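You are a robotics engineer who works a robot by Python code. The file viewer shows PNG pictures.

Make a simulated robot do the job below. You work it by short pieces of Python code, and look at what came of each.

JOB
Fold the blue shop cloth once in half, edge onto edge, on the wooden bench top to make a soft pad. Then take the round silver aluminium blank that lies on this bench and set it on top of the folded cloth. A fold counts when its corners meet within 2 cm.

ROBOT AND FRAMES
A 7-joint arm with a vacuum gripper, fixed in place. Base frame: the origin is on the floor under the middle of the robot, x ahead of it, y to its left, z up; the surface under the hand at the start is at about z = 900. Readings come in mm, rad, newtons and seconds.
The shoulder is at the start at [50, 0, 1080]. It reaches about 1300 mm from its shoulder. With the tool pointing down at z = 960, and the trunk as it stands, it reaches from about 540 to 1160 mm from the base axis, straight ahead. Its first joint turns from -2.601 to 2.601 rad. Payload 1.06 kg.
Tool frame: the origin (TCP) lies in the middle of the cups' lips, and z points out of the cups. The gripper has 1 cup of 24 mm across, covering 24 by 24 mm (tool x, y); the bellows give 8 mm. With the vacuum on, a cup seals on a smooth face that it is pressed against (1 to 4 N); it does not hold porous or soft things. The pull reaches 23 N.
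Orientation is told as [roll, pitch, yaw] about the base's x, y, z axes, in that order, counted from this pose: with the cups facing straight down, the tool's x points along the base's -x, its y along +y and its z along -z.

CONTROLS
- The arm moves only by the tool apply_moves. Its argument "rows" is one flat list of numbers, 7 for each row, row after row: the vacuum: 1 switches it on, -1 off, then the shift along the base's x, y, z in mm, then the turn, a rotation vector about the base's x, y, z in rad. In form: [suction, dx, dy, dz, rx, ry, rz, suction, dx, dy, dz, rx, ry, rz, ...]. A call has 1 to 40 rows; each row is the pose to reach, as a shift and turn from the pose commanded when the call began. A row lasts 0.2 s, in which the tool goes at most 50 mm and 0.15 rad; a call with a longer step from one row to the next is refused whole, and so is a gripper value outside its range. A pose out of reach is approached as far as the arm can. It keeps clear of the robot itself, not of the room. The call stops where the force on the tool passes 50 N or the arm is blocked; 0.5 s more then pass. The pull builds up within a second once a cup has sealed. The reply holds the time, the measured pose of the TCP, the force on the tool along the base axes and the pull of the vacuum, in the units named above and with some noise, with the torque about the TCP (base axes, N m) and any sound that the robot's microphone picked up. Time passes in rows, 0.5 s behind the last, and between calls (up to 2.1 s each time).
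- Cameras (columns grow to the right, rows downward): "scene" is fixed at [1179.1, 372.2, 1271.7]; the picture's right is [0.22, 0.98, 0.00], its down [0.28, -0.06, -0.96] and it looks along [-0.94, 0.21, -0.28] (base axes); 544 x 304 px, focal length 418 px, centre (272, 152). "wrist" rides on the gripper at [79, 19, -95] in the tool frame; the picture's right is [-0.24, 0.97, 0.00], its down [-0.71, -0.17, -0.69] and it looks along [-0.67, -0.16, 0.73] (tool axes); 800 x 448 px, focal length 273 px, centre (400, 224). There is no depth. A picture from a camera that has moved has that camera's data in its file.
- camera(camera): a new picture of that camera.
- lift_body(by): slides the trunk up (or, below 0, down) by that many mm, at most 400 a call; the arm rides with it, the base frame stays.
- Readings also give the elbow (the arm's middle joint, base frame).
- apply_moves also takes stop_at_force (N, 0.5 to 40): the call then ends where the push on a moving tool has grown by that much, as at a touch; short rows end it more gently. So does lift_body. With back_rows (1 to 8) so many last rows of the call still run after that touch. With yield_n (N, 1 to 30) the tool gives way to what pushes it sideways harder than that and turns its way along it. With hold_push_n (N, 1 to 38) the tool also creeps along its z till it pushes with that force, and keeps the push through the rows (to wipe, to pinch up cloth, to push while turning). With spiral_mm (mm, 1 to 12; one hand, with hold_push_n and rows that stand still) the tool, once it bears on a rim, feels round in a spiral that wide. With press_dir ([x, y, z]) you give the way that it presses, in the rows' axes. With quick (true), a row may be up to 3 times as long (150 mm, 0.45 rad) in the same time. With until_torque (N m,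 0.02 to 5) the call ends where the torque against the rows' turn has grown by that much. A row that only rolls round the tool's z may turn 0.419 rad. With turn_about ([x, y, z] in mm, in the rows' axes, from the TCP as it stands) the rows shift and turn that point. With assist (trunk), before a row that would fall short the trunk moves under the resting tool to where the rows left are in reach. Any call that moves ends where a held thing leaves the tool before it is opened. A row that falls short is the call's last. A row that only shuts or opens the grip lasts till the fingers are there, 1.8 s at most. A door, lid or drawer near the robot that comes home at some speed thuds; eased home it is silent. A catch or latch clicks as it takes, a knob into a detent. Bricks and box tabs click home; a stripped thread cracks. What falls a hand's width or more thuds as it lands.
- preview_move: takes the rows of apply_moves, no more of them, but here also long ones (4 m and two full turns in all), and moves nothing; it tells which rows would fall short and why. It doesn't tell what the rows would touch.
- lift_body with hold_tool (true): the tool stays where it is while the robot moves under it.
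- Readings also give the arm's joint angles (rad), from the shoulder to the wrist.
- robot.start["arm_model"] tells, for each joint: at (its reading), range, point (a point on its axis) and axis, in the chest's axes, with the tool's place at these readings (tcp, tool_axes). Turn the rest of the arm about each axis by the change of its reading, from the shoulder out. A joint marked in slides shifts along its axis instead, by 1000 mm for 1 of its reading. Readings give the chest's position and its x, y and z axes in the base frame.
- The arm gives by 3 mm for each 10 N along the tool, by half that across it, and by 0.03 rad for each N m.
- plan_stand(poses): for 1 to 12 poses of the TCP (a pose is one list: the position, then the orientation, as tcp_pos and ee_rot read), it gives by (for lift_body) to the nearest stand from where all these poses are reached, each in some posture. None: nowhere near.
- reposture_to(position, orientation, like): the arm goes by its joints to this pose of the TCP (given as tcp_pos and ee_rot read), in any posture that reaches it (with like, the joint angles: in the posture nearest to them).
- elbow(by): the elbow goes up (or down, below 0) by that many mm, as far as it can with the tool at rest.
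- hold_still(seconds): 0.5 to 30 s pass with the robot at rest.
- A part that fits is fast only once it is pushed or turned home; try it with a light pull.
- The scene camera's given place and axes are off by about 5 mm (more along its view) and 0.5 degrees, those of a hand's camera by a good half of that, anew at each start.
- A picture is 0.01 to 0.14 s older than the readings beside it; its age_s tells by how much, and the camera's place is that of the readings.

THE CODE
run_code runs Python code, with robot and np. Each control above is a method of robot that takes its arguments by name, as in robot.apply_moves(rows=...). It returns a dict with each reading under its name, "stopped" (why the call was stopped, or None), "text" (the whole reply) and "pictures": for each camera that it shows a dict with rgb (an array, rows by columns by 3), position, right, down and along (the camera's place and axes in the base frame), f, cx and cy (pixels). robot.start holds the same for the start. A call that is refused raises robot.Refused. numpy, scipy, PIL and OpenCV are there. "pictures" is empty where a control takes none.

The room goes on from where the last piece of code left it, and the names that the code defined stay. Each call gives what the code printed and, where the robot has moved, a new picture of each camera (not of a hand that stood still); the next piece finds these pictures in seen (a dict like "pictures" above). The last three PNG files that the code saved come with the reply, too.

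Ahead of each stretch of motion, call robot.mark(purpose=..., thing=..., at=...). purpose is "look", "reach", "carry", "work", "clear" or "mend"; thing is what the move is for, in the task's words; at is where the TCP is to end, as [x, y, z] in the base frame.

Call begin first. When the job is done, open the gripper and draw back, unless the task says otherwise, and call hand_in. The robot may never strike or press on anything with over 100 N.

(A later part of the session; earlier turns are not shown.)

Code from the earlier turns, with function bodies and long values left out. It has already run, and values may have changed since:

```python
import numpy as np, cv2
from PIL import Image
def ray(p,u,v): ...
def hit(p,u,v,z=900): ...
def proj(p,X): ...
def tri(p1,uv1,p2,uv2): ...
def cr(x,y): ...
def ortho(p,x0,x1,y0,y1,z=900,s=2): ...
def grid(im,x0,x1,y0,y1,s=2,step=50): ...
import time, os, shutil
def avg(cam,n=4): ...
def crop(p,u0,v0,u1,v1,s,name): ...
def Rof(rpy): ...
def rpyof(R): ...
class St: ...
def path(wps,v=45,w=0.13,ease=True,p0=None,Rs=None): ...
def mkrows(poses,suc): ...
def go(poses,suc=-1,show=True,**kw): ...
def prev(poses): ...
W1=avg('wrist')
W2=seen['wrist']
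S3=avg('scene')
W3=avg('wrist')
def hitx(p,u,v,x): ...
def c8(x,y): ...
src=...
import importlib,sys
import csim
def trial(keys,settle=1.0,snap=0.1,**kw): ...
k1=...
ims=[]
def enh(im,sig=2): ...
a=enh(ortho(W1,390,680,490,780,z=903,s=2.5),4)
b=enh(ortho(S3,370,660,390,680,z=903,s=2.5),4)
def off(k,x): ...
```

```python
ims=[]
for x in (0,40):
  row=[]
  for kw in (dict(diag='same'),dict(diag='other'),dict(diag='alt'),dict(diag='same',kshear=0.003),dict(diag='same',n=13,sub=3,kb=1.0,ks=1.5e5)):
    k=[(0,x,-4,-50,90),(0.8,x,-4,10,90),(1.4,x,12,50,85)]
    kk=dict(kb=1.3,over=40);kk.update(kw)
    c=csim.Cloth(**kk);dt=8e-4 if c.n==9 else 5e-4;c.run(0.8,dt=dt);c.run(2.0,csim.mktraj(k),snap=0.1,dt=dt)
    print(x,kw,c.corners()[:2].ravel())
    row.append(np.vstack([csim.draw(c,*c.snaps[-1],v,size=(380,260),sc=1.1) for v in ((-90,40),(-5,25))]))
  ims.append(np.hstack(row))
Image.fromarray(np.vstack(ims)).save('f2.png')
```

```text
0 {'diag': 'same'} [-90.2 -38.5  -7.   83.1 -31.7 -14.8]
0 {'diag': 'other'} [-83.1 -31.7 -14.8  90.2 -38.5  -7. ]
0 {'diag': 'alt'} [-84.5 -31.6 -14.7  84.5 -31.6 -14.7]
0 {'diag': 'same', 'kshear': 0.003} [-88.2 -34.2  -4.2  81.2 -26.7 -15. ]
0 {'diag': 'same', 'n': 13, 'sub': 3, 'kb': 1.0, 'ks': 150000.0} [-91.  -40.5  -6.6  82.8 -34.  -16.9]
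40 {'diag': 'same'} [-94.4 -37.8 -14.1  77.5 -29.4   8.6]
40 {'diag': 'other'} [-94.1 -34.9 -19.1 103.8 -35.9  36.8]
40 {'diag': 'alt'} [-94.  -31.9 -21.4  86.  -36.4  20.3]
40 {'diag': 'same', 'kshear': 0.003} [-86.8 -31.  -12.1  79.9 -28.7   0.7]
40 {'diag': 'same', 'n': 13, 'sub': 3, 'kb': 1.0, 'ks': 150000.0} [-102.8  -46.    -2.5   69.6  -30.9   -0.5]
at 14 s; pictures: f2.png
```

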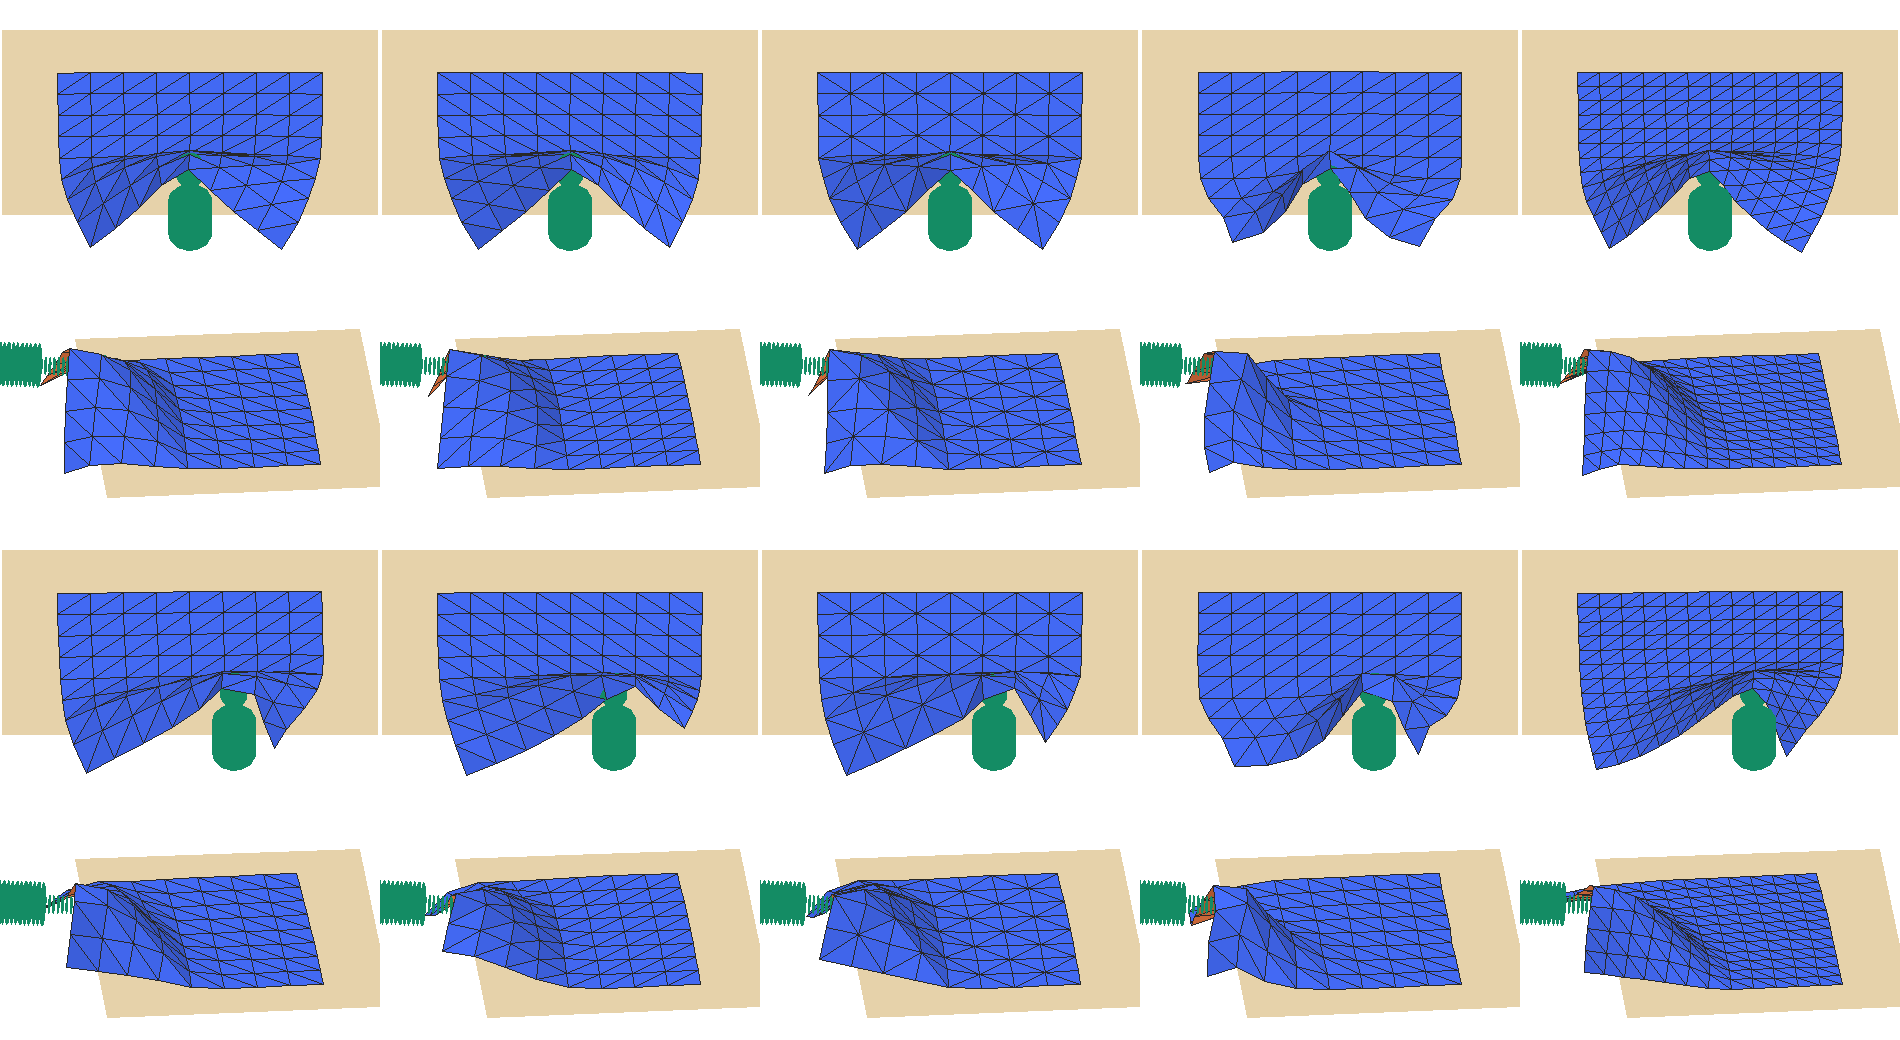

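```python
src=r'''
import numpy as np, csim
from scipy.interpolate import PchipInterpolator
from scipy.spatial.transform import Rotation as Rot
F=np.float32;G=9810.
_c={}
def geo(n,diag):
    if (n,diag) not in _c:
        sub={7:6,8:6,9:5,10:5,11:4,12:4,13:3}[n]
        a=csim.Cloth(n=n,diag=diag,sub=sub,over=0);b=csim.Cloth(n=n,diag=diag,sub=sub,bend='line',over=0)
        Wi=np.argsort(-a.W,axis=1)[:,:3];Ww=np.take_along_axis(a.W,Wi,1)
        _c[n,diag]=(a,b.Q.astype(F),Wi,Ww.astype(F))
    return _c[n,diag]
def sdf(q,cl,sr,bar):
    # q (3,K) tool frame
    r=np.sqrt(q[0]**2+q[1]**2)+F(1e-6);z=q[2];best=None
    for R,z0,z1 in ((12,-cl,0),(sr,-58,-cl+F(0)),(20,-108,-58),(37,-200,-108)):
        a=r-R+F(1.5);zc=z-(z0+z1)/2;b=np.abs(zc)-(z1-z0)/2+F(1.5)
        ap=np.maximum(a,0);bp=np.maximum(b,0);o=np.sqrt(ap*ap+bp*bp);d=o+np.minimum(np.maximum(a,b),0)-F(1.5)
        out=o>0;oo=o+F(1e-9);g1=np.where(out,ap/oo,a>b);g2=np.where(out,bp/oo,a<=b)*np.sign(zc)
        if best is None:best,gr,gz=d,g1,g2
        else:
            m=d<best;gr=np.where(m,g1,gr);gz=np.where(m,g2,gz);best=np.minimum(best,d)
    nr=np.stack([gr*q[0]/r,gr*q[1]/r,gz]).astype(F)
    if bar is not None:
        for c,hh in bar:
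            qq=q-np.array(c,F)[:,None];a=np.abs(qq)-np.array(hh,F)[:,None]+F(1);ap=np.maximum(a,0);o=np.sqrt((ap*ap).sum(0));mx=a.max(0)
            d=o+np.minimum(mx,0)-F(1);g=np.where(o>0,ap/(o+F(1e-9)),a==mx)*np.sign(qq)
            m=d<best;nr=np.where(m,g,nr).astype(F);best=np.minimum(best,d)
    return best,nr
def fric(anc,nrm,fn,vrel,mu,k,dt):
    vt=vrel-nrm*(vrel*nrm).sum(0);anc=anc+vt*dt;anc-=nrm*(anc*nrm).sum(0)
    f=-k*(anc+F(0.001)*vt);lim=mu*fn
    return anc*np.minimum(1,lim/(np.sqrt((anc*anc).sum(0))*k+F(1e-6))),f*np.minimum(1,lim/(np.sqrt((f*f).sum(0))+F(1e-6)))
def simulate(n,diag,par,TP,TR,tdt,T,pre=0.6,dt=8e-4,snap=None,bar=None,x0=None):
    """par: dict of (B,) arrays. TP (nt,B,3), TR (nt,B,3,3) sampled at tdt"""
    c,QL,Wi,Ww=geo(n,diag);B=TP.shape[1];N=n*n
    g=lambda k,d:np.broadcast_to(np.asarray(par.get(k,d),F),(B,)).copy()
    kb=g('kb',1.3);ln=g('line',0);mt=g('mu_t',.5);mc=g('mu_c',1);damp=g('damp',3);hd=g('hd',0.02);cl=g('cl',20);sr=g('sr',8)
    x=np.repeat(c.x.T.astype(F)[:,:,None],B,2).copy();x[1]-=g('over',38);x[0]+=g('dx',0);v=np.zeros_like(x)
    if x0 is not None:x=x0.astype(F).copy()
    ea,eb=c.e.T;l0=c.l0.astype(F)[:,None];ks=np.where(l0>1.2*c.h,g('kshear',1),F(1)).astype(F)*F(1.5e5)
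    DT=c.DT.toarray().astype(F);Q=c.Q.astype(F);Wd=c.W.astype(F);rad=F(1.5);kt=F(2e5);kc=F(0.6e5);dt=F(dt)
    at=np.zeros((2,N,B),F);ae=np.zeros((3,len(ea),B),F);AC=np.zeros((3,len(Wi)*B),F);key=np.zeros(0,int);ac=np.zeros((3,0),F)
    TP=TP.astype(F);TR=TR.astype(F);snaps=[];k1=kb*(1-ln);k2=kb*ln;maxf=np.zeros(B)
    for it in range(-int(pre/dt),int(T/dt)):
        d=x[:,ea]-x[:,eb];l=np.sqrt((d*d).sum(0));dv=((v[:,ea]-v[:,eb])*d).sum(0)/l
        f=-(DT@(d*(ks*(l-l0+F(3e-4)*dv)/l)));y=x+hd*v
        f-=(Q@y)*k1+(QL@y)*k2+(damp+(8 if it<0 else 0))*v;f[2]-=F(G)
        pen=rad-x[2];fn=np.where((pen>0)&(x[1]>0)&(pen<6),np.maximum(kt*pen-300*v[2],0),F(0))
        at=at+v[:2]*dt;ft=-kt*(at+F(0.001)*v[:2]);lim=mt*fn
        at*=np.minimum(1,lim/(np.sqrt((at*at).sum(0))*kt+F(1e-6)));f[:2]+=ft*np.minimum(1,lim/(np.sqrt((ft*ft).sum(0))+F(1e-6)));f[2]+=fn
        ci,cb=np.nonzero((x[1][ea]*x[1][eb]<0)&(np.minimum(x[2][ea],x[2][eb])<rad))
        if len(ci):
            ia=ea[ci];ib=eb[ci];A=x[:,ia,cb];dd=x[:,ib,cb]-A;q2=dd[1]**2+dd[2]**2;t=np.clip(-(A[1]*dd[1]+A[2]*dd[2])/q2,0,1)
            P=A+dd*t;nr=np.stack([0*t,-dd[2],dd[1]])*np.sign(dd[1])/np.sqrt(q2);V=v[:,ia,cb]*(1-t)+v[:,ib,cb]*t;pen=rad-(P*nr).sum(0)
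            fn=np.where(pen>0,np.maximum(kt/2*pen-100*(V*nr).sum(0),0),F(0))
            ae[:,ci,cb],ft=fric(ae[:,ci,cb],nr,fn,V,mt[cb],kt/2,dt);Fo=ft+nr*fn
            ii=np.r_[ia*B+cb,ib*B+cb]
            for a in range(3):f[a]+=np.bincount(ii,np.r_[Fo[a]*(1-t),Fo[a]*t],N*B).reshape(N,B).astype(F)
        if it>=0:
            tt=it*dt/tdt;i0=min(int(tt),len(TP)-2);al=F(min(tt-i0,1));mv=F(1/tdt if tt<len(TP)-1 else 0)
            p=TP[i0]+(TP[i0+1]-TP[i0])*al;dR=TR[i0+1]-TR[i0];R=TR[i0]+dR*al;vp=(TP[i0+1]-TP[i0])*mv;dR=dR*mv
            if it%8==0:
                AC[:,key]=ac
                xl=np.einsum('anb,bac->cnb',x-p.T[:,None,:],R);q=Wd@xl
                near=(q[0]**2+q[1]**2<np.where(q[2]<-100,F(46**2),np.where(q[2]<-50,F(29**2),F(21**2))))&(q[2]<9)
                if bar is not None:
                    for cc,hh in bar:near|=(np.abs(q[0]-cc[0])<hh[0]+8)&(np.abs(q[1]-cc[1])<hh[1]+8)&(np.abs(q[2]-cc[2])<hh[2]+8)
                si,sb=np.nonzero(near);dist,_=sdf(q[:,si,sb],cl[sb],sr[sb],bar);m=dist<7.5;si=si[m];sb=sb[m]
                nk=si*B+sb;ac=AC[:,nk].copy();AC[:,key]=0;key=nk;vi=(Wi[si].T*B+sb);ww=Ww[si].T;vir=vi.ravel();cls=cl[sb];srs=sr[sb];mcs=mc[sb]
            if len(key):
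                X=(x.reshape(3,-1)[:,vi]*ww).sum(1);V=(v.reshape(3,-1)[:,vi]*ww).sum(1);Rk=R[sb].transpose(1,2,0)
                q=((X-p[sb].T)[:,None]*Rk).sum(0);dist,nr=sdf(q,cls,srs,bar);nr=(Rk*nr[None]).sum(1)
                V=V-vp[sb].T-(dR[sb].transpose(1,2,0)*q[None]).sum(1);pen=rad-dist;act=pen>0
                cnt=np.bincount(vir,(ww*act).ravel(),N*B)[vi].max(0).astype(F);kk=F(3e5)/np.maximum(cnt,F(1.2))
                fn=np.where(act,np.maximum(kk*(pen-F(5e-4)*(V*nr).sum(0)),0),F(0))
                ac,ft=fric(ac,nr,fn,V,mcs,kk*F(0.6),dt);Fo=ft+nr*fn
                for a in range(3):f[a]+=np.bincount(vir,(ww*Fo[a]).ravel(),N*B).reshape(N,B).astype(F)
            if snap and it%int(snap/dt)==0:snaps.append((x.copy(),p.copy(),R.copy()))
        v+=f*dt;x+=v*dt
    return x,snaps
def traj(keys,T,tdt=0.02,mirror=False,lag=0.06):
    K=np.array(keys,float)
    if K.shape[1]==5:K=np.c_[K,np.zeros(len(K))]
    if mirror:K=K*[1,-1,1,1,1,-1]
    t=np.arange(0,T+tdt,tdt);q=PchipInterpolator(K[:,0],K[:,1:])(np.clip(t,K[0,0],K[-1,0]))
    if lag:
        from scipy.ndimage import gaussian_filter1d
        q=gaussian_filter1d(q,lag/tdt,axis=0,mode='nearest')
    return q[:,:3],Rot.from_euler('ZX',np.radians(q[:,[4,3]])).as_matrix()@np.diag([-1.,1,-1])
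def score(x,n):
    X=x.reshape(3,n,n,-1);d=np.linalg.norm((X-X[:,:,::-1])[:2],axis=0)
    cor=np.maximum(d[0,0],d[-1,0]);edge=d[:,0].mean(0)
    w=np.linalg.norm(X[:,0,-1]-X[:,-1,-1],axis=0);dep=np.linalg.norm(X[:,:,-1]-X[:,:,n//2],axis=0).min(0)
    sh=np.linalg.norm(X[:2,[0,-1],-1]-np.array([[-120,120],[202,202]])[:,:,None],axis=0).max(0)
    return np.nan_to_num(cor,nan=300),np.nan_to_num(edge,nan=300),np.nan_to_num(sh,nan=300),np.nan_to_num(np.maximum(240-w,0)+np.maximum(105-dep,0),nan=300)
def film(n,diag,snaps,b,k=8,views=((0,3),(25,35))):
    c=geo(n,diag)[0];c.snaps=[(s[0][:,:,b].T.astype(float),(s[1][b],s[2][b])) for s in snaps];return csim.film(c,k,views)
'''
open('bsim.py','w').write(src)
import bsim; importlib.reload(bsim)
rng=np.random.default_rng(0)
def randpar(B,rng):
    return dict(kb=np.exp(rng.uniform(np.log(0.7),np.log(1.8),B)),line=(rng.random(B)<0.3)*1.,mu_t=rng.uniform(.4,.7,B),mu_c=rng.uniform(.6,1.4,B),damp=np.exp(rng.uniform(0,np.log(8),B)),hd=rng.uniform(.005,.03,B),cl=rng.uniform(8,20,B),sr=rng.uniform(6,9,B),over=rng.uniform(35,41,B),dx=rng.uniform(-5,5,B))
def batch(keylist,par,n=9,diag='same',mirror=None,T=None,**kw):
    B=len(par['kb']);T=T or max(k[-1][0] for k in keylist)+0.6
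    TP=[];TR=[]
    for k in keylist:
        a=[bsim.traj(k,T,mirror=m) for m in (False,True)]
        for b in range(B):
            q=a[0 if mirror is None else int(mirror[b])];TP.append(q[0]);TR.append(q[1])
    P={k:np.tile(v,len(keylist)) for k,v in par.items()}
    x,sn=bsim.simulate(n,diag,P,np.stack(TP,1),np.stack(TR,1),0.02,T,**kw)
    return [s.reshape(len(keylist),B) for s in bsim.score(x,n)],sn,x
par=randpar(12,rng)
t0=time.time();sc,sn,x=batch([off(k1,x) for x in (0,30,45,60,75)],par);print(time.time()-t0);print(sc[0]);print(sc[2])
```

```text
20.907514810562134
[[127.3 149.6 169.6 127.8 132.    0.2 169.1 127.2 170.  164.1 169.3 127. ]
 [  0.9  84.9 127.1 127.6   0.3   0.6 118.8   0.6 126.9 118.7   0.4 115.1]
 [ 65.3 114.6  84.6  84.8   1.2  60.1 115.6   0.3 114.5   2.1   1.2  84.5]
 [118.7  81.4   1.2   0.9   0.7 120.6  46.8 114.3   0.3   3.    0.4   0.7]
 [230.1   0.7   0.6 220.5   0.1 232.1   1.1 230.4 227.  229.  231.5 222.4]]
[[  4.4  12.7   2.8   5.3  10.5   5.   86.3  33.5  25.1  67.3   3.9   5.8]
 [  6.6  73.1   3.6   7.4   2.2   5.9 105.6   3.3  45.7 106.1   3.5 101.5]
 [ 11.1 108.9  32.6   8.9   7.   10.5 106.1   5.9 100.1  37.    5.2  43.8]
 [ 15.9 100.4   5.1   7.   10.2  16.3  11.9  13.2  37.1  31.5   7.4  25.1]
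 [  5.1  40.8   7.8   5.9  10.6   5.1   8.7   2.6   6.3  22.9   3.4  19.3]]
at 14 s; pictures: none, as the robot has not moved
```

```python
def sp_(k,f): return [(q[0]/f,*q[1:]) for q in k]
k2=[(0,0,-4,-50,90),(0.8,0,-4,10,90),(1.4,0,20,45,75),(2.0,0,60,55,45),(2.6,0,110,50,15),(3.2,0,160,30,0),(3.8,0,200,15,-10),(4.2,0,230,20,-10)]
k3=[(0,0,-4,-50,90),(0.8,0,-4,10,90),(1.4,0,15,65,85),(2.0,0,60,110,70),(2.6,0,120,105,40),(3.2,0,180,65,15),(3.8,0,225,30,0),(4.2,0,240,30,0)]
mir=np.arange(12)%2==1
for f in (2,3.5,5):
    t0=time.time();sc,sn,x=batch([sp_(k,f) for k in (k1,k2,k3)],par,mirror=mir);print(f,time.time()-t0);print(sc[0]);print(sc[2])
```

```text
2 9.559759855270386
[[127.3  85.1 126.9 127.8 169.5   0.1 136.7 169.1 169.8 164.6 169.2 127. ]
 [174.7 127.7 161.2 149.8 174.9  60.2 152.9 174.8 169.3 127.6 174.6 128. ]
 [ 60.  141.9 134.2 133.9 133.4  51.4 133.8  94.5 152.6 126.3 175.1 134. ]]
[[ 7.9 52.2  3.1  5.3  5.   6.6 30.6  2.5 17.2 67.8  7.5  5.3]
 [ 5.   4.   2.6  5.2  2.5  5.1  3.2  2.9  5.8  4.5  3.7  5.4]
 [ 5.  19.4  2.4  4.5  2.2  5.4 15.5  5.1 19.6 25.8  3.5  3.9]]
3.5 5.175285816192627
[[127.5 127.3 127.  128.1 127.3   0.4 162.2 169.1 186.8 160.  169.6 127.1]
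 [126.7 127.2 127.  127.  127.6  33.4 126.9 126.9 127.6 127.9 126.9 127.2]
 [ 94.3 133.7 134.1 134.9  94.4  60.1 117.8  94.4 160.7 129.3  94.1 133.8]]
[[34.6  8.8  2.1  5.8  7.6  7.2 44.9 11.2 81.3 46.3  3.9  5.3]
 [ 5.3  2.4  2.7  5.   2.3  5.1  4.2  2.1  6.   5.   3.8  6.3]
 [ 5.5 20.2  2.8  6.6  3.3  5.7  4.2  4.1 30.7 31.5  4.   1.8]]
5 4.442176103591919
[[  0.4 127.3 127.2 127.5 127.2   0.5 127.5 127.4 189.2 165.8 169.6 127.4]
 [127.  126.8 127.2 134.3   1.4   0.3 127.4 126.9 127.6  84.9   0.5   0.3]
 [ 94.6 132.6 134.4 134.6 133.9  60.2 134.4  94.6 159.  129.7  94.6 133.7]]
[[43.8  4.4  2.7  4.7 33.4  9.1 76.5 35.4 86.5 57.7  6.6  4.2]
 [ 9.   2.7  2.   4.8  2.8  6.3  2.7  2.2  8.9  6.9  4.3  5.6]
 [ 6.7 19.6  7.4  5.2  5.7  6.7  3.4  1.3 30.9 26.4  3.4  6.6]]
at 14 s; pictures: none, as the robot has not moved
```

```python
s=open('bsim.py').read()
s=s.replace("((12,-cl,0),(sr,-58,-cl+F(0)),(20,-108,-58),(37,-200,-108))","((12,-cl,0),(sr,-56,-cl+F(0)),(18,-100,-55),(34,-165,-100),(38,-235,-160))")
s=s.replace("np.where(q[2]<-100,F(46**2),np.where(q[2]<-50,F(29**2),F(21**2)))","np.where(q[2]<-92,F(46**2),np.where(q[2]<-47,F(27**2),F(21**2)))")
s=s.replace("    if K.shape[1]==5:K=np.c_[K,np.zeros(len(K))]\n    if mirror:K=K*[1,-1,1,1,1,-1]","    while K.shape[1]<7:K=np.c_[K,np.zeros(len(K))]\n    if mirror:K=K*[1,-1,1,1,1,-1,-1]")
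s=s.replace("Rot.from_euler('ZX',np.radians(q[:,[4,3]]))","Rot.from_euler('ZXZ',np.radians(q[:,[4,3,5]]))")
open('bsim.py','w').write(s)
s=open('csim.py').read()
s=s.replace("CYL=[(12,-20,0),(8,-58,-20),(20,-108,-58),(37,-200,-108)]","CYL=[(12,-20,0),(8,-56,-20),(18,-100,-55),(34,-165,-100),(38,-235,-160)]").replace("in CYL[:3]:","in CYL:").replace("np.arange(z0,z1+1,4)","np.arange(z0,z1+1,6)")
open('csim.py','w').write(s)
importlib.reload(csim);importlib.reload(bsim)
def kr(x,spin=0,h=0): return [(0,x,-15,-60,90,-76,0),(0.8,x,-15,10,90,-76,0),(1.4,x,5,50,90,-82,0),(2.0,x,55,65+h,90,-88,spin*.3),(2.6,x,115,60+h,88,-90,spin*.6),(3.2,x,165,40+h/2,85,-90,spin),(3.8,x,215,25,80,-90,spin*1.3)]
kl=[sp_(k,1.5) for k in (kr(60),kr(80),kr(80,90),kr(80,-90),kr(80,0,25))]
t0=time.time();sc,sn,x=batch(kl,par,mirror=mir,snap=0.1);print(time.time()-t0);print(sc[0]);print(sc[2])
Image.fromarray(np.vstack([bsim.film(9,'same',sn[:28],b,7) for b in (12,13,26)])).save('f3.png')
```

```text
Traceback (most recent call last):
  File "code17", line 11, in <module>
    importlib.reload(csim);importlib.reload(bsim)
    ~~~~~~~~~~~~~~~~^^^^^^
ImportError: module csim not in sys.modules
at 14 s; pictures: none, as the robot has not moved
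```

```python
sys.path.insert(0,'.')
for m in ('csim','bsim'): sys.modules.pop(m,None)
import csim,bsim
print(csim.CYL)
def kr(x,spin=0,h=0): return [(0,x,-15,-60,90,-76,0),(0.8,x,-15,10,90,-76,0),(1.4,x,5,50,90,-82,0),(2.0,x,55,65+h,90,-88,spin*.3),(2.6,x,115,60+h,88,-90,spin*.6),(3.2,x,165,40+h/2,85,-90,spin),(3.8,x,215,25,80,-90,spin*1.3)]
kl=[sp_(k,1.5) for k in (kr(60),kr(80),kr(80,90),kr(80,-90),kr(80,0,25))]
t0=time.time();sc,sn,x=batch(kl,par,mirror=mir,snap=0.1);print(time.time()-t0);print(sc[0]);print(sc[2])
Image.fromarray(np.vstack([bsim.film(9,'same',sn[:28],b,7) for b in (12,13,26)])).save('f3.png')
```

```text
[(12, -20, 0), (8, -56, -20), (18, -100, -55), (34, -165, -100), (38, -235, -160)]
20.56924271583557
[[ 60.1  59.9  60.5 124.8  60.1 231.8 127.7 120.1 114.2  62.8  60.  119.8]
 [120.  120.2  60.4 189.8  60.  120.  123.3 120.  120.   60.  120.  120. ]
 [120.  120.1  60.3 187.  120.3 120.  120.6 120.  120.1  60.  120.  120. ]
 [120.  120.1  60.3 189.8  59.9 120.  122.3 120.  120.1  60.  120.  119.9]
 [180.5 120.1  60.1 189.9 119.9 231.8 120.  228.8 120.1 119.9 180.4 119.9]]
[[ 5.8  7.2  9.8  5.2  2.2  5.5 86.9  2.6 70.7  9.7  3.5  5.1]
 [ 5.1  4.7  2.6  5.2  2.2  5.5  3.2  2.5  4.6  4.5  3.4  5.1]
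 [ 5.1  4.8  2.6  5.2  2.6  5.5  3.4  2.5  4.6  4.4  3.4  5.1]
 [ 5.1  5.   3.5  5.3  2.3  5.5  3.2  2.5  4.6  4.5  3.4  5.1]
 [ 5.1  3.7  3.8  5.1  2.2  5.5  3.2  2.9  4.6  4.6  3.4  5. ]]
at 14 s; pictures: none, as the robot has not moved
```

View /workdir/runs/start0/f3.png

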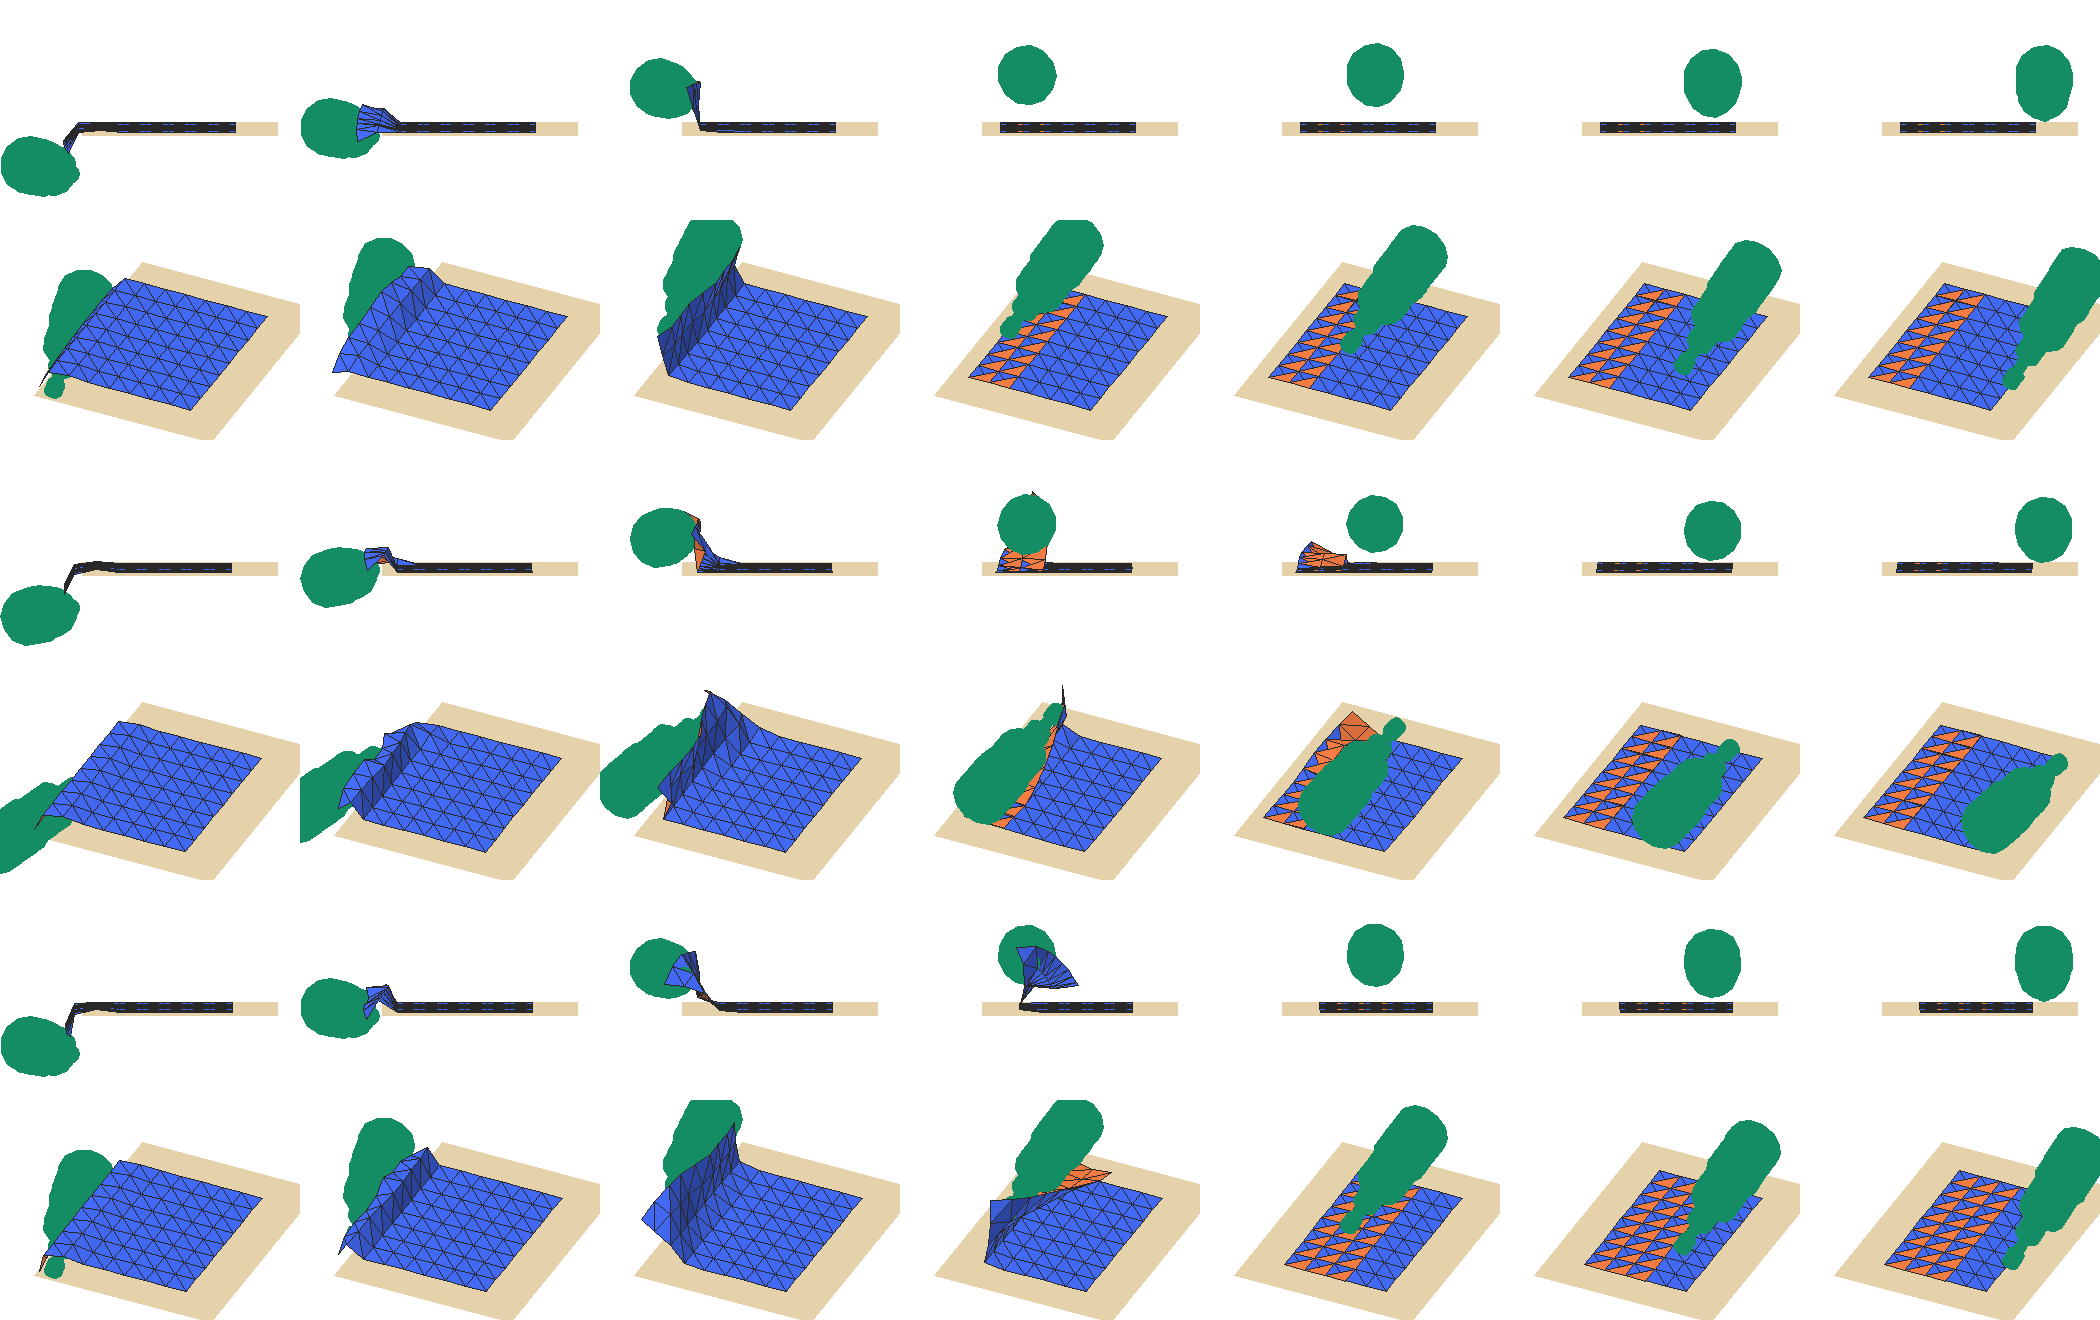

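```python
sys.path.insert(0,'.');import csim,bsim
ov=np.arange(30,125,5.)
TP=np.tile([0,-300,-300.],(3,len(ov),1));TR=np.tile(np.eye(3),(3,len(ov),1,1))
for n in (9,11):
    x,_=bsim.simulate(n,'same',dict(over=ov,kb=1.3),TP,TR,0.02,0.8)
    X=x.reshape(3,n,n,-1)
    print(n);print(np.c_[ov,X[1,n//2,0],X[2,n//2,0],X[1,n//2,1],X[2,n//2,1],X[1,n//2,-1]+ov-240].T)
def kr2(x,z1,z2,z3,spin=0,z0=-70): return [(0,x,-15,z0,90,-76,0),(0.8,x,-15,10,90,-76,0),(1.3,x,5,z1,90,-80,spin*.3),(1.9,x,55,z2,90,-84,spin*.7),(2.5,x,115,z3,88,-90,spin),(3.1,x,165,45,85,-90,spin),(3.6,x,215,45,80,-90,spin)]
for o in (42,52):
    p2=dict(par);p2['over']=par['over']-38+o
    kl=[sp_(k,1.5) for k in (kr2(60,36,40,42),kr2(60,36,40,42,90),kr2(60,36,40,42,-90),kr2(60,45,65,65),kr2(40,40,55,60))]
    t0=time.time();sc,sn,x=batch(kl,p2,mirror=mir,snap=0.1);print(o,time.time()-t0);print(sc[0]);print(sc[2])
```

```text
9
[[ 30.   35.   40.   45.   50.   55.   60.   65.   70.   75.   80.   85.
   90.   95.  100.  105.  110.  115.  120. ]
 [-19.6 -24.1 -27.9 -30.5 -28.3 -18.6  59.4 -18.5 -21.7 224.5  25.9 110.7
  122.9 157.4 162.2 125.9  61.4  57.8 178.9]
 [-21.4 -22.  -24.1 -28.6 -38.2 -54.1   1.5 -57.6 -60.6 202.5   1.4  25.8
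    1.4   1.5  17.8   1.5   1.4   6.6   1.5]
 [ -0.   -5.   -9.9 -14.3 -16.2 -13.   29.4 -14.3 -18.  207.9  37.5 132.1
   94.7 128.9 180.3 108.4  31.4  84.6 148.9]
 [  1.4   1.1  -0.1  -3.3 -10.7 -24.6   1.5 -27.8 -30.8 186.1   5.   22.9
    2.3   1.4  19.6   1.5   1.4  12.1   1.4]
 [ -0.   -0.   -0.   -0.4  -2.2  -4.3  -0.8  -0.2  -1.5 -16.6 -18.4  78.1
    2.3   1.3 -14.  -23.6 -18.1 -83.   12.3]]
11
[[ 30.   35.   40.   45.   50.   55.   60.   65.   70.   75.   80.   85.
   90.   95.  100.  105.  110.  115.  120. ]
 [-25.8 -29.2 -29.8 -26.5 -21.7 -25.7 -26.4 -24.   57.3   0.5  70.3 213.6
   70.2  40.8  16.3 171.8 143.5 235.7  43.6]
 [-12.8 -16.4 -24.2 -34.8 -42.1 -44.2 -49.4 -58.1  25.2   1.3   1.5   1.4
    8.8   3.9   1.5   2.4  20.6   1.5   1.4]
 [ -6.  -10.7 -14.4 -15.3 -13.8 -18.5 -20.5 -19.9  47.7  15.4  51.9 212.7
   48.1  21.   40.2 149.8 158.5 214.1  52.3]
 [  0.8  -1.   -5.8 -13.5 -19.4 -21.3 -26.1 -34.5  41.4  10.7   4.4  25.1
    9.7   5.1   1.5  10.2  37.9   9.5   1.4]
 [ -0.   -0.   -0.2  -0.5   0.4  -0.   -0.9  -2.3 -12.4 -14.1   5.  -13.1
   -1.   -7.9 -29.8  -7.6 -32.  -23.2 -14.9]]
42 20.302595376968384
[[120.5 123.1 139.3 188.9  60.2  60.3 121.6  60.  124.   60.1  60.1 120. ]
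 [119.9 121.9 120.  190.6 119.9 120.2  59.9 120.    1.  119.7 119.9 152.8]
 [ 60.1 160.6  96.5 134.2 121.3  60.6   0.9  59.9   0.6 133.   60.3  60. ]
 [ 60.2  60.   94.7 152.5  60.1 125.6   1.2 119.6 122.7   3.1  60.  120.3]
 [ 60.   60.1  91.2 152.9  60.4  60.3  97.2  60.2 117.8   2.7  60.1  60.2]]
[[ 75.2 151.4 103.5   8.9   8.6  31.1 104.8   6.9  92.2   5.8  46.8  89.7]
 [  4.6  39.3   5.9   8.3   4.    5.4   7.3   6.8  47.6 121.7   5.   11.3]
 [  5.  160.  114.1   9.1 129.2 126.5  29.1   6.5  41.7 126.9   5.   10.8]
 [  5.   12.6  16.    8.    4.5   5.6  15.9   7.1 103.7   6.5   5.    9. ]
 [  5.    6.4  11.4   7.8   4.5   5.5  17.8   6.7  57.6   6.3   5.   23.3]]
52 21.619911193847656
[[ 60.  160.6 210.8 134.3  60.3  60.1 116.1  94.4  64.3  93.9  60.   59.9]
 [123.4 173.  180.2 175.6  60.  120.1  73.1  60.5 120.1  95.  120.8 139.4]
 [129.3  92.1 181.1 174.7 130.4 143.8 114.6   0.4 129.3  71.2 120.2 126.2]
 [ 60.2  96.  104.3 102.3   0.3 118.8  60.6  61.1   1.5  60.4  59.9   0.4]
 [ 98.5 124.8 174.2  61.3   1.   59.9 156.3  59.9 101.6   0.8  60.3  60.2]]
[[ 11.4 141.1  68.7  24.9  14.8  14.5 137.4  26.2  23.8  20.   16.5  23.6]
 [ 13.1  36.9  19.5  22.1  37.4  14.1  28.   29.8  78.2  19.2  11.8  98. ]
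 [119.7 134.9  67.8 108.  115.9 128.9 102.7  57.5  73.4 105.5 116.7 119.6]
 [ 14.   33.6  26.5  21.1  15.9  14.7  26.9  22.9  25.   18.4  16.3  20.6]
 [ 13.4  23.   20.8  24.5  14.8  14.7  22.4  23.2  27.7  16.2  16.4  25.1]]
at 14 s; pictures: none, as the robot has not moved
```

```python
def edgeprof(p,axis,a0,a1,b0,b1,s=6,z=903):
    # profile of blue edge; axis='x': edge runs along x
    im=ortho(p,*( (a0,a1,b0,b1) if axis=='x' else (b0,b1,a0,a1)),z=z,s=s).astype(float)
    g=im[...,2]-im[...,0]
    if axis=='x': g=g[::-1].T
    else: g=g[::-1]
    lo=np.percentile(g,5);hi=np.percentile(g,95);m=np.clip((g-(lo+hi)/2)/(hi-lo)*2.5+.5,0,1)
    w=m.sum(1)/s;first=m[:,:3].mean()>0.5
    return np.arange(len(w))/s+a0,(b0+w if first else b1-w)
def plot(curves,name,W=1500,H=260):
    out=[]
    for t,(a,b) in curves:
        b=b-np.polyval(np.polyfit(a,b,1),a);im=np.full((H,W,3),255,np.uint8);sx=5.5;sy=H/2/max(abs(b).max(),.5)*0.9
        for k in range(int(a[0]//10+1)*10,int(a[-1]),10):
            u=int((k-a[0])*sx);cv2.line(im,(u,0),(u,H),(220,220,220),1);cv2.putText(im,str(k),(u,H-4),0,.35,(0,0,0),1)
        cv2.polylines(im,[np.c_[(a-a[0])*sx,H/2-b*sy].astype(np.int32)],False,(200,0,0),1);cv2.putText(im,t+' amp %.1f'%abs(b).max(),(5,15),0,.5,(0,0,0),1);out.append(im)
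    Image.fromarray(np.vstack(out)).save(name)
plot([('near W1',edgeprof(W1,'x',411,644,500,530)),('far W1',edgeprof(W1,'x',418,648,742,772)),('left W1',edgeprof(W1,'y',520,752,398,428)),('near W2',edgeprof(W2,'x',452,630,502,528)),('right W3',edgeprof(W3,'y',486,646,622,648))],'a.png')
crop(W3,200,0,420,300,5,'b.png')
```

```text
at 14 s; pictures: a.png, b.png
```

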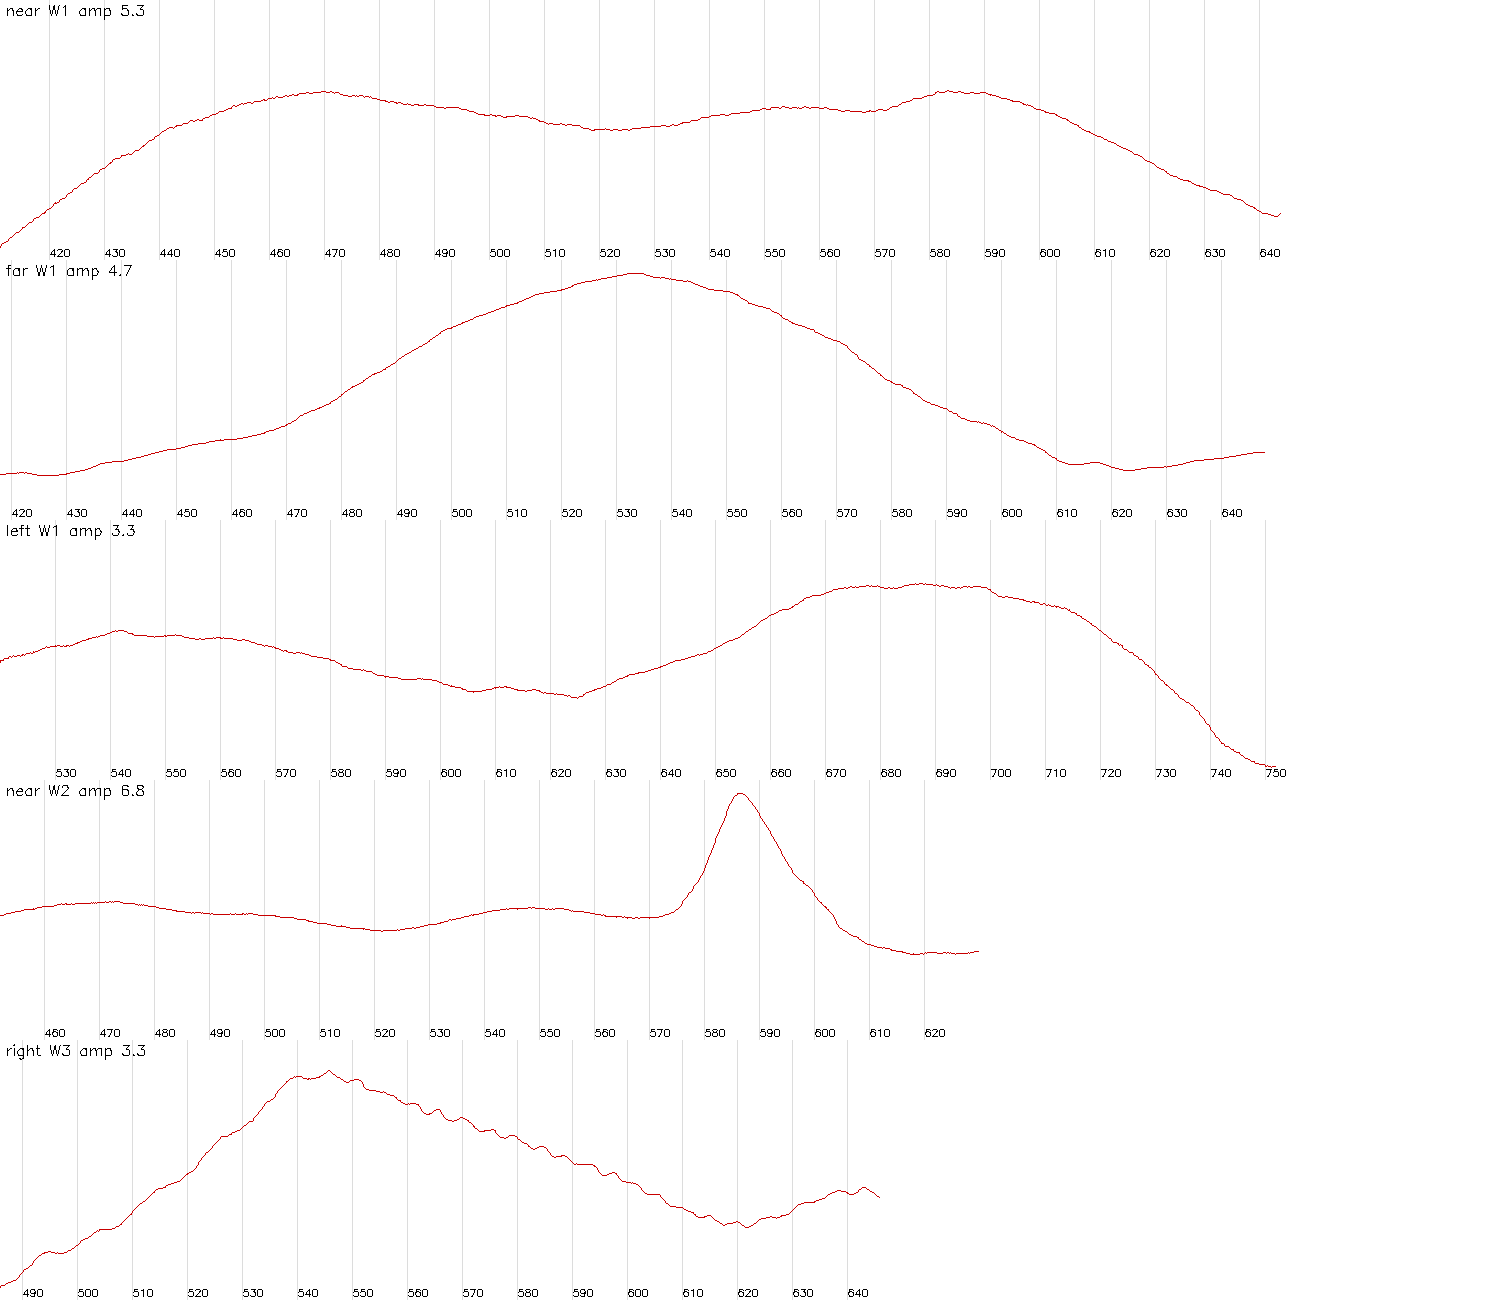

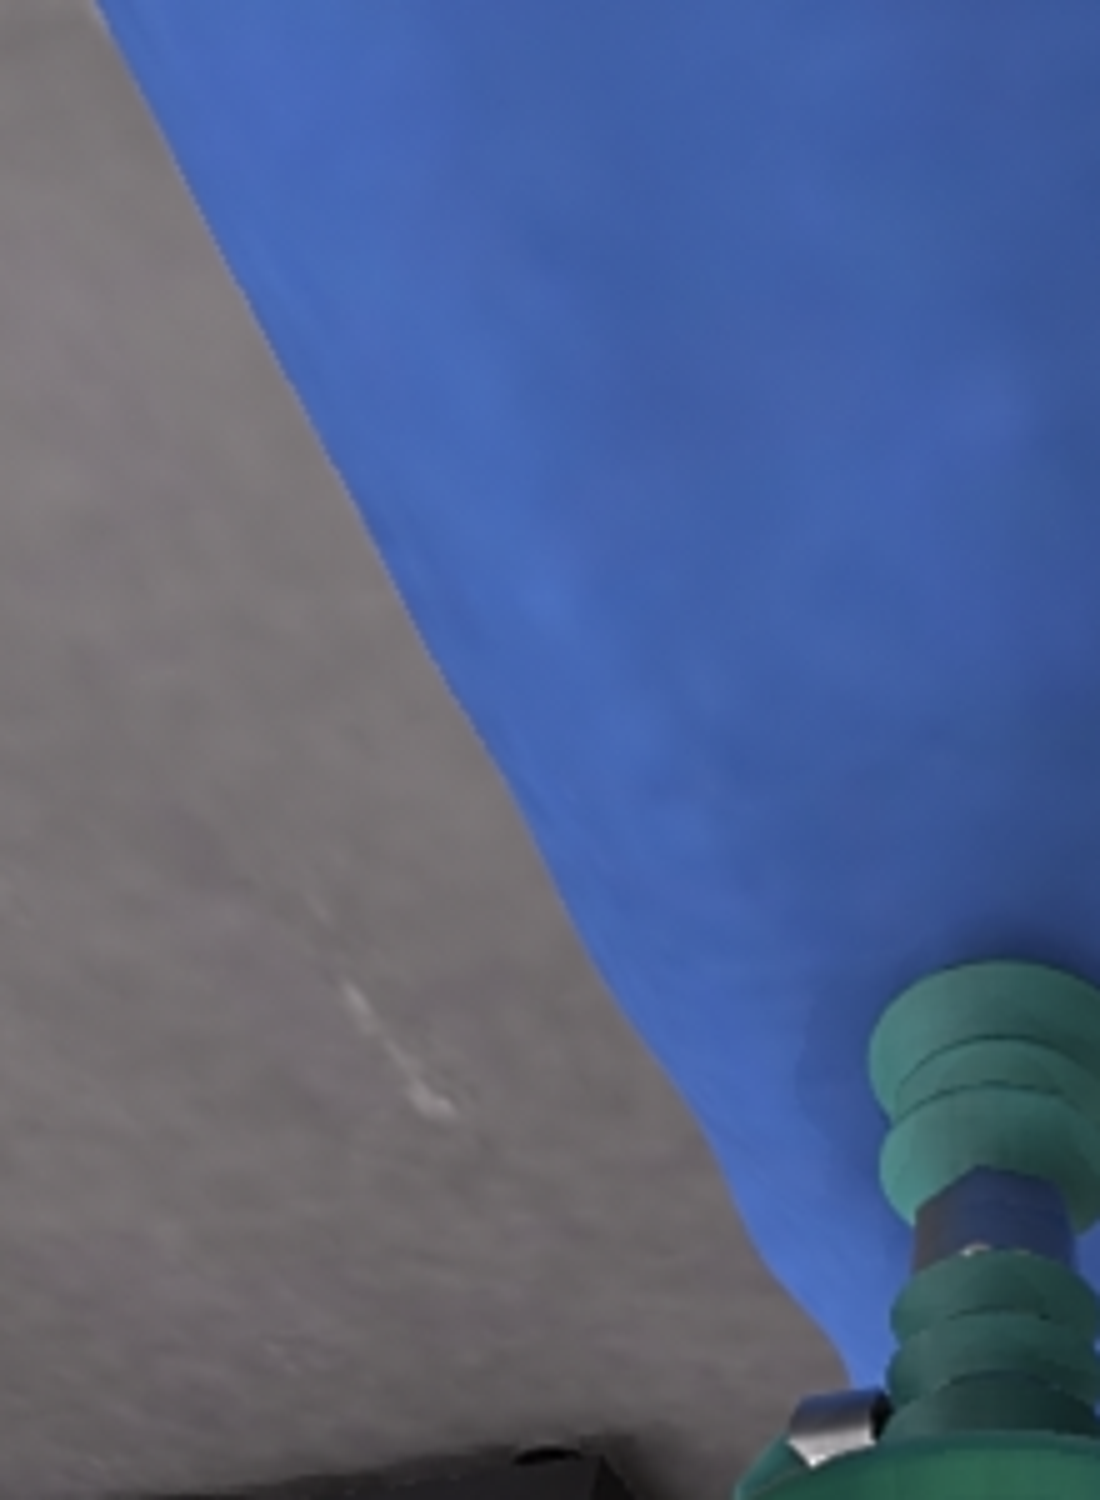

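```python
from scipy.ndimage import gaussian_filter1d as gf
def curv(ab,sig):
    a,b=ab;b=b-np.polyval(np.polyfit(a,b,1),a);c=gf(b,sig*6,order=2,mode='nearest')*36*100;k=int(sig*6*2.5);return a[k:-k],c[k:-k]
W2a=W2
plot([('near W2',curv(edgeprof(W2,'x',447,574,505,526),2.5)),('near W1',curv(edgeprof(W1,'x',411,644,505,526),5)),('far W1',curv(edgeprof(W1,'x',418,648,745,769),5)),('left W1',curv(edgeprof(W1,'y',520,752,400,424),5)),('right W3',curv(edgeprof(W3,'y',486,646,624,646),4)),('right W2',curv(edgeprof(W2,'y',590,748,640,664),4))],'a.png',H=200)
S3=avg('scene',12)
im=Image.fromarray(S3['rgb'][268:302,222:300]).resize((78*20,34*20),Image.LANCZOS);im.save('b.png')
```

```text
at 14 s; pictures: a.png, b.png
```

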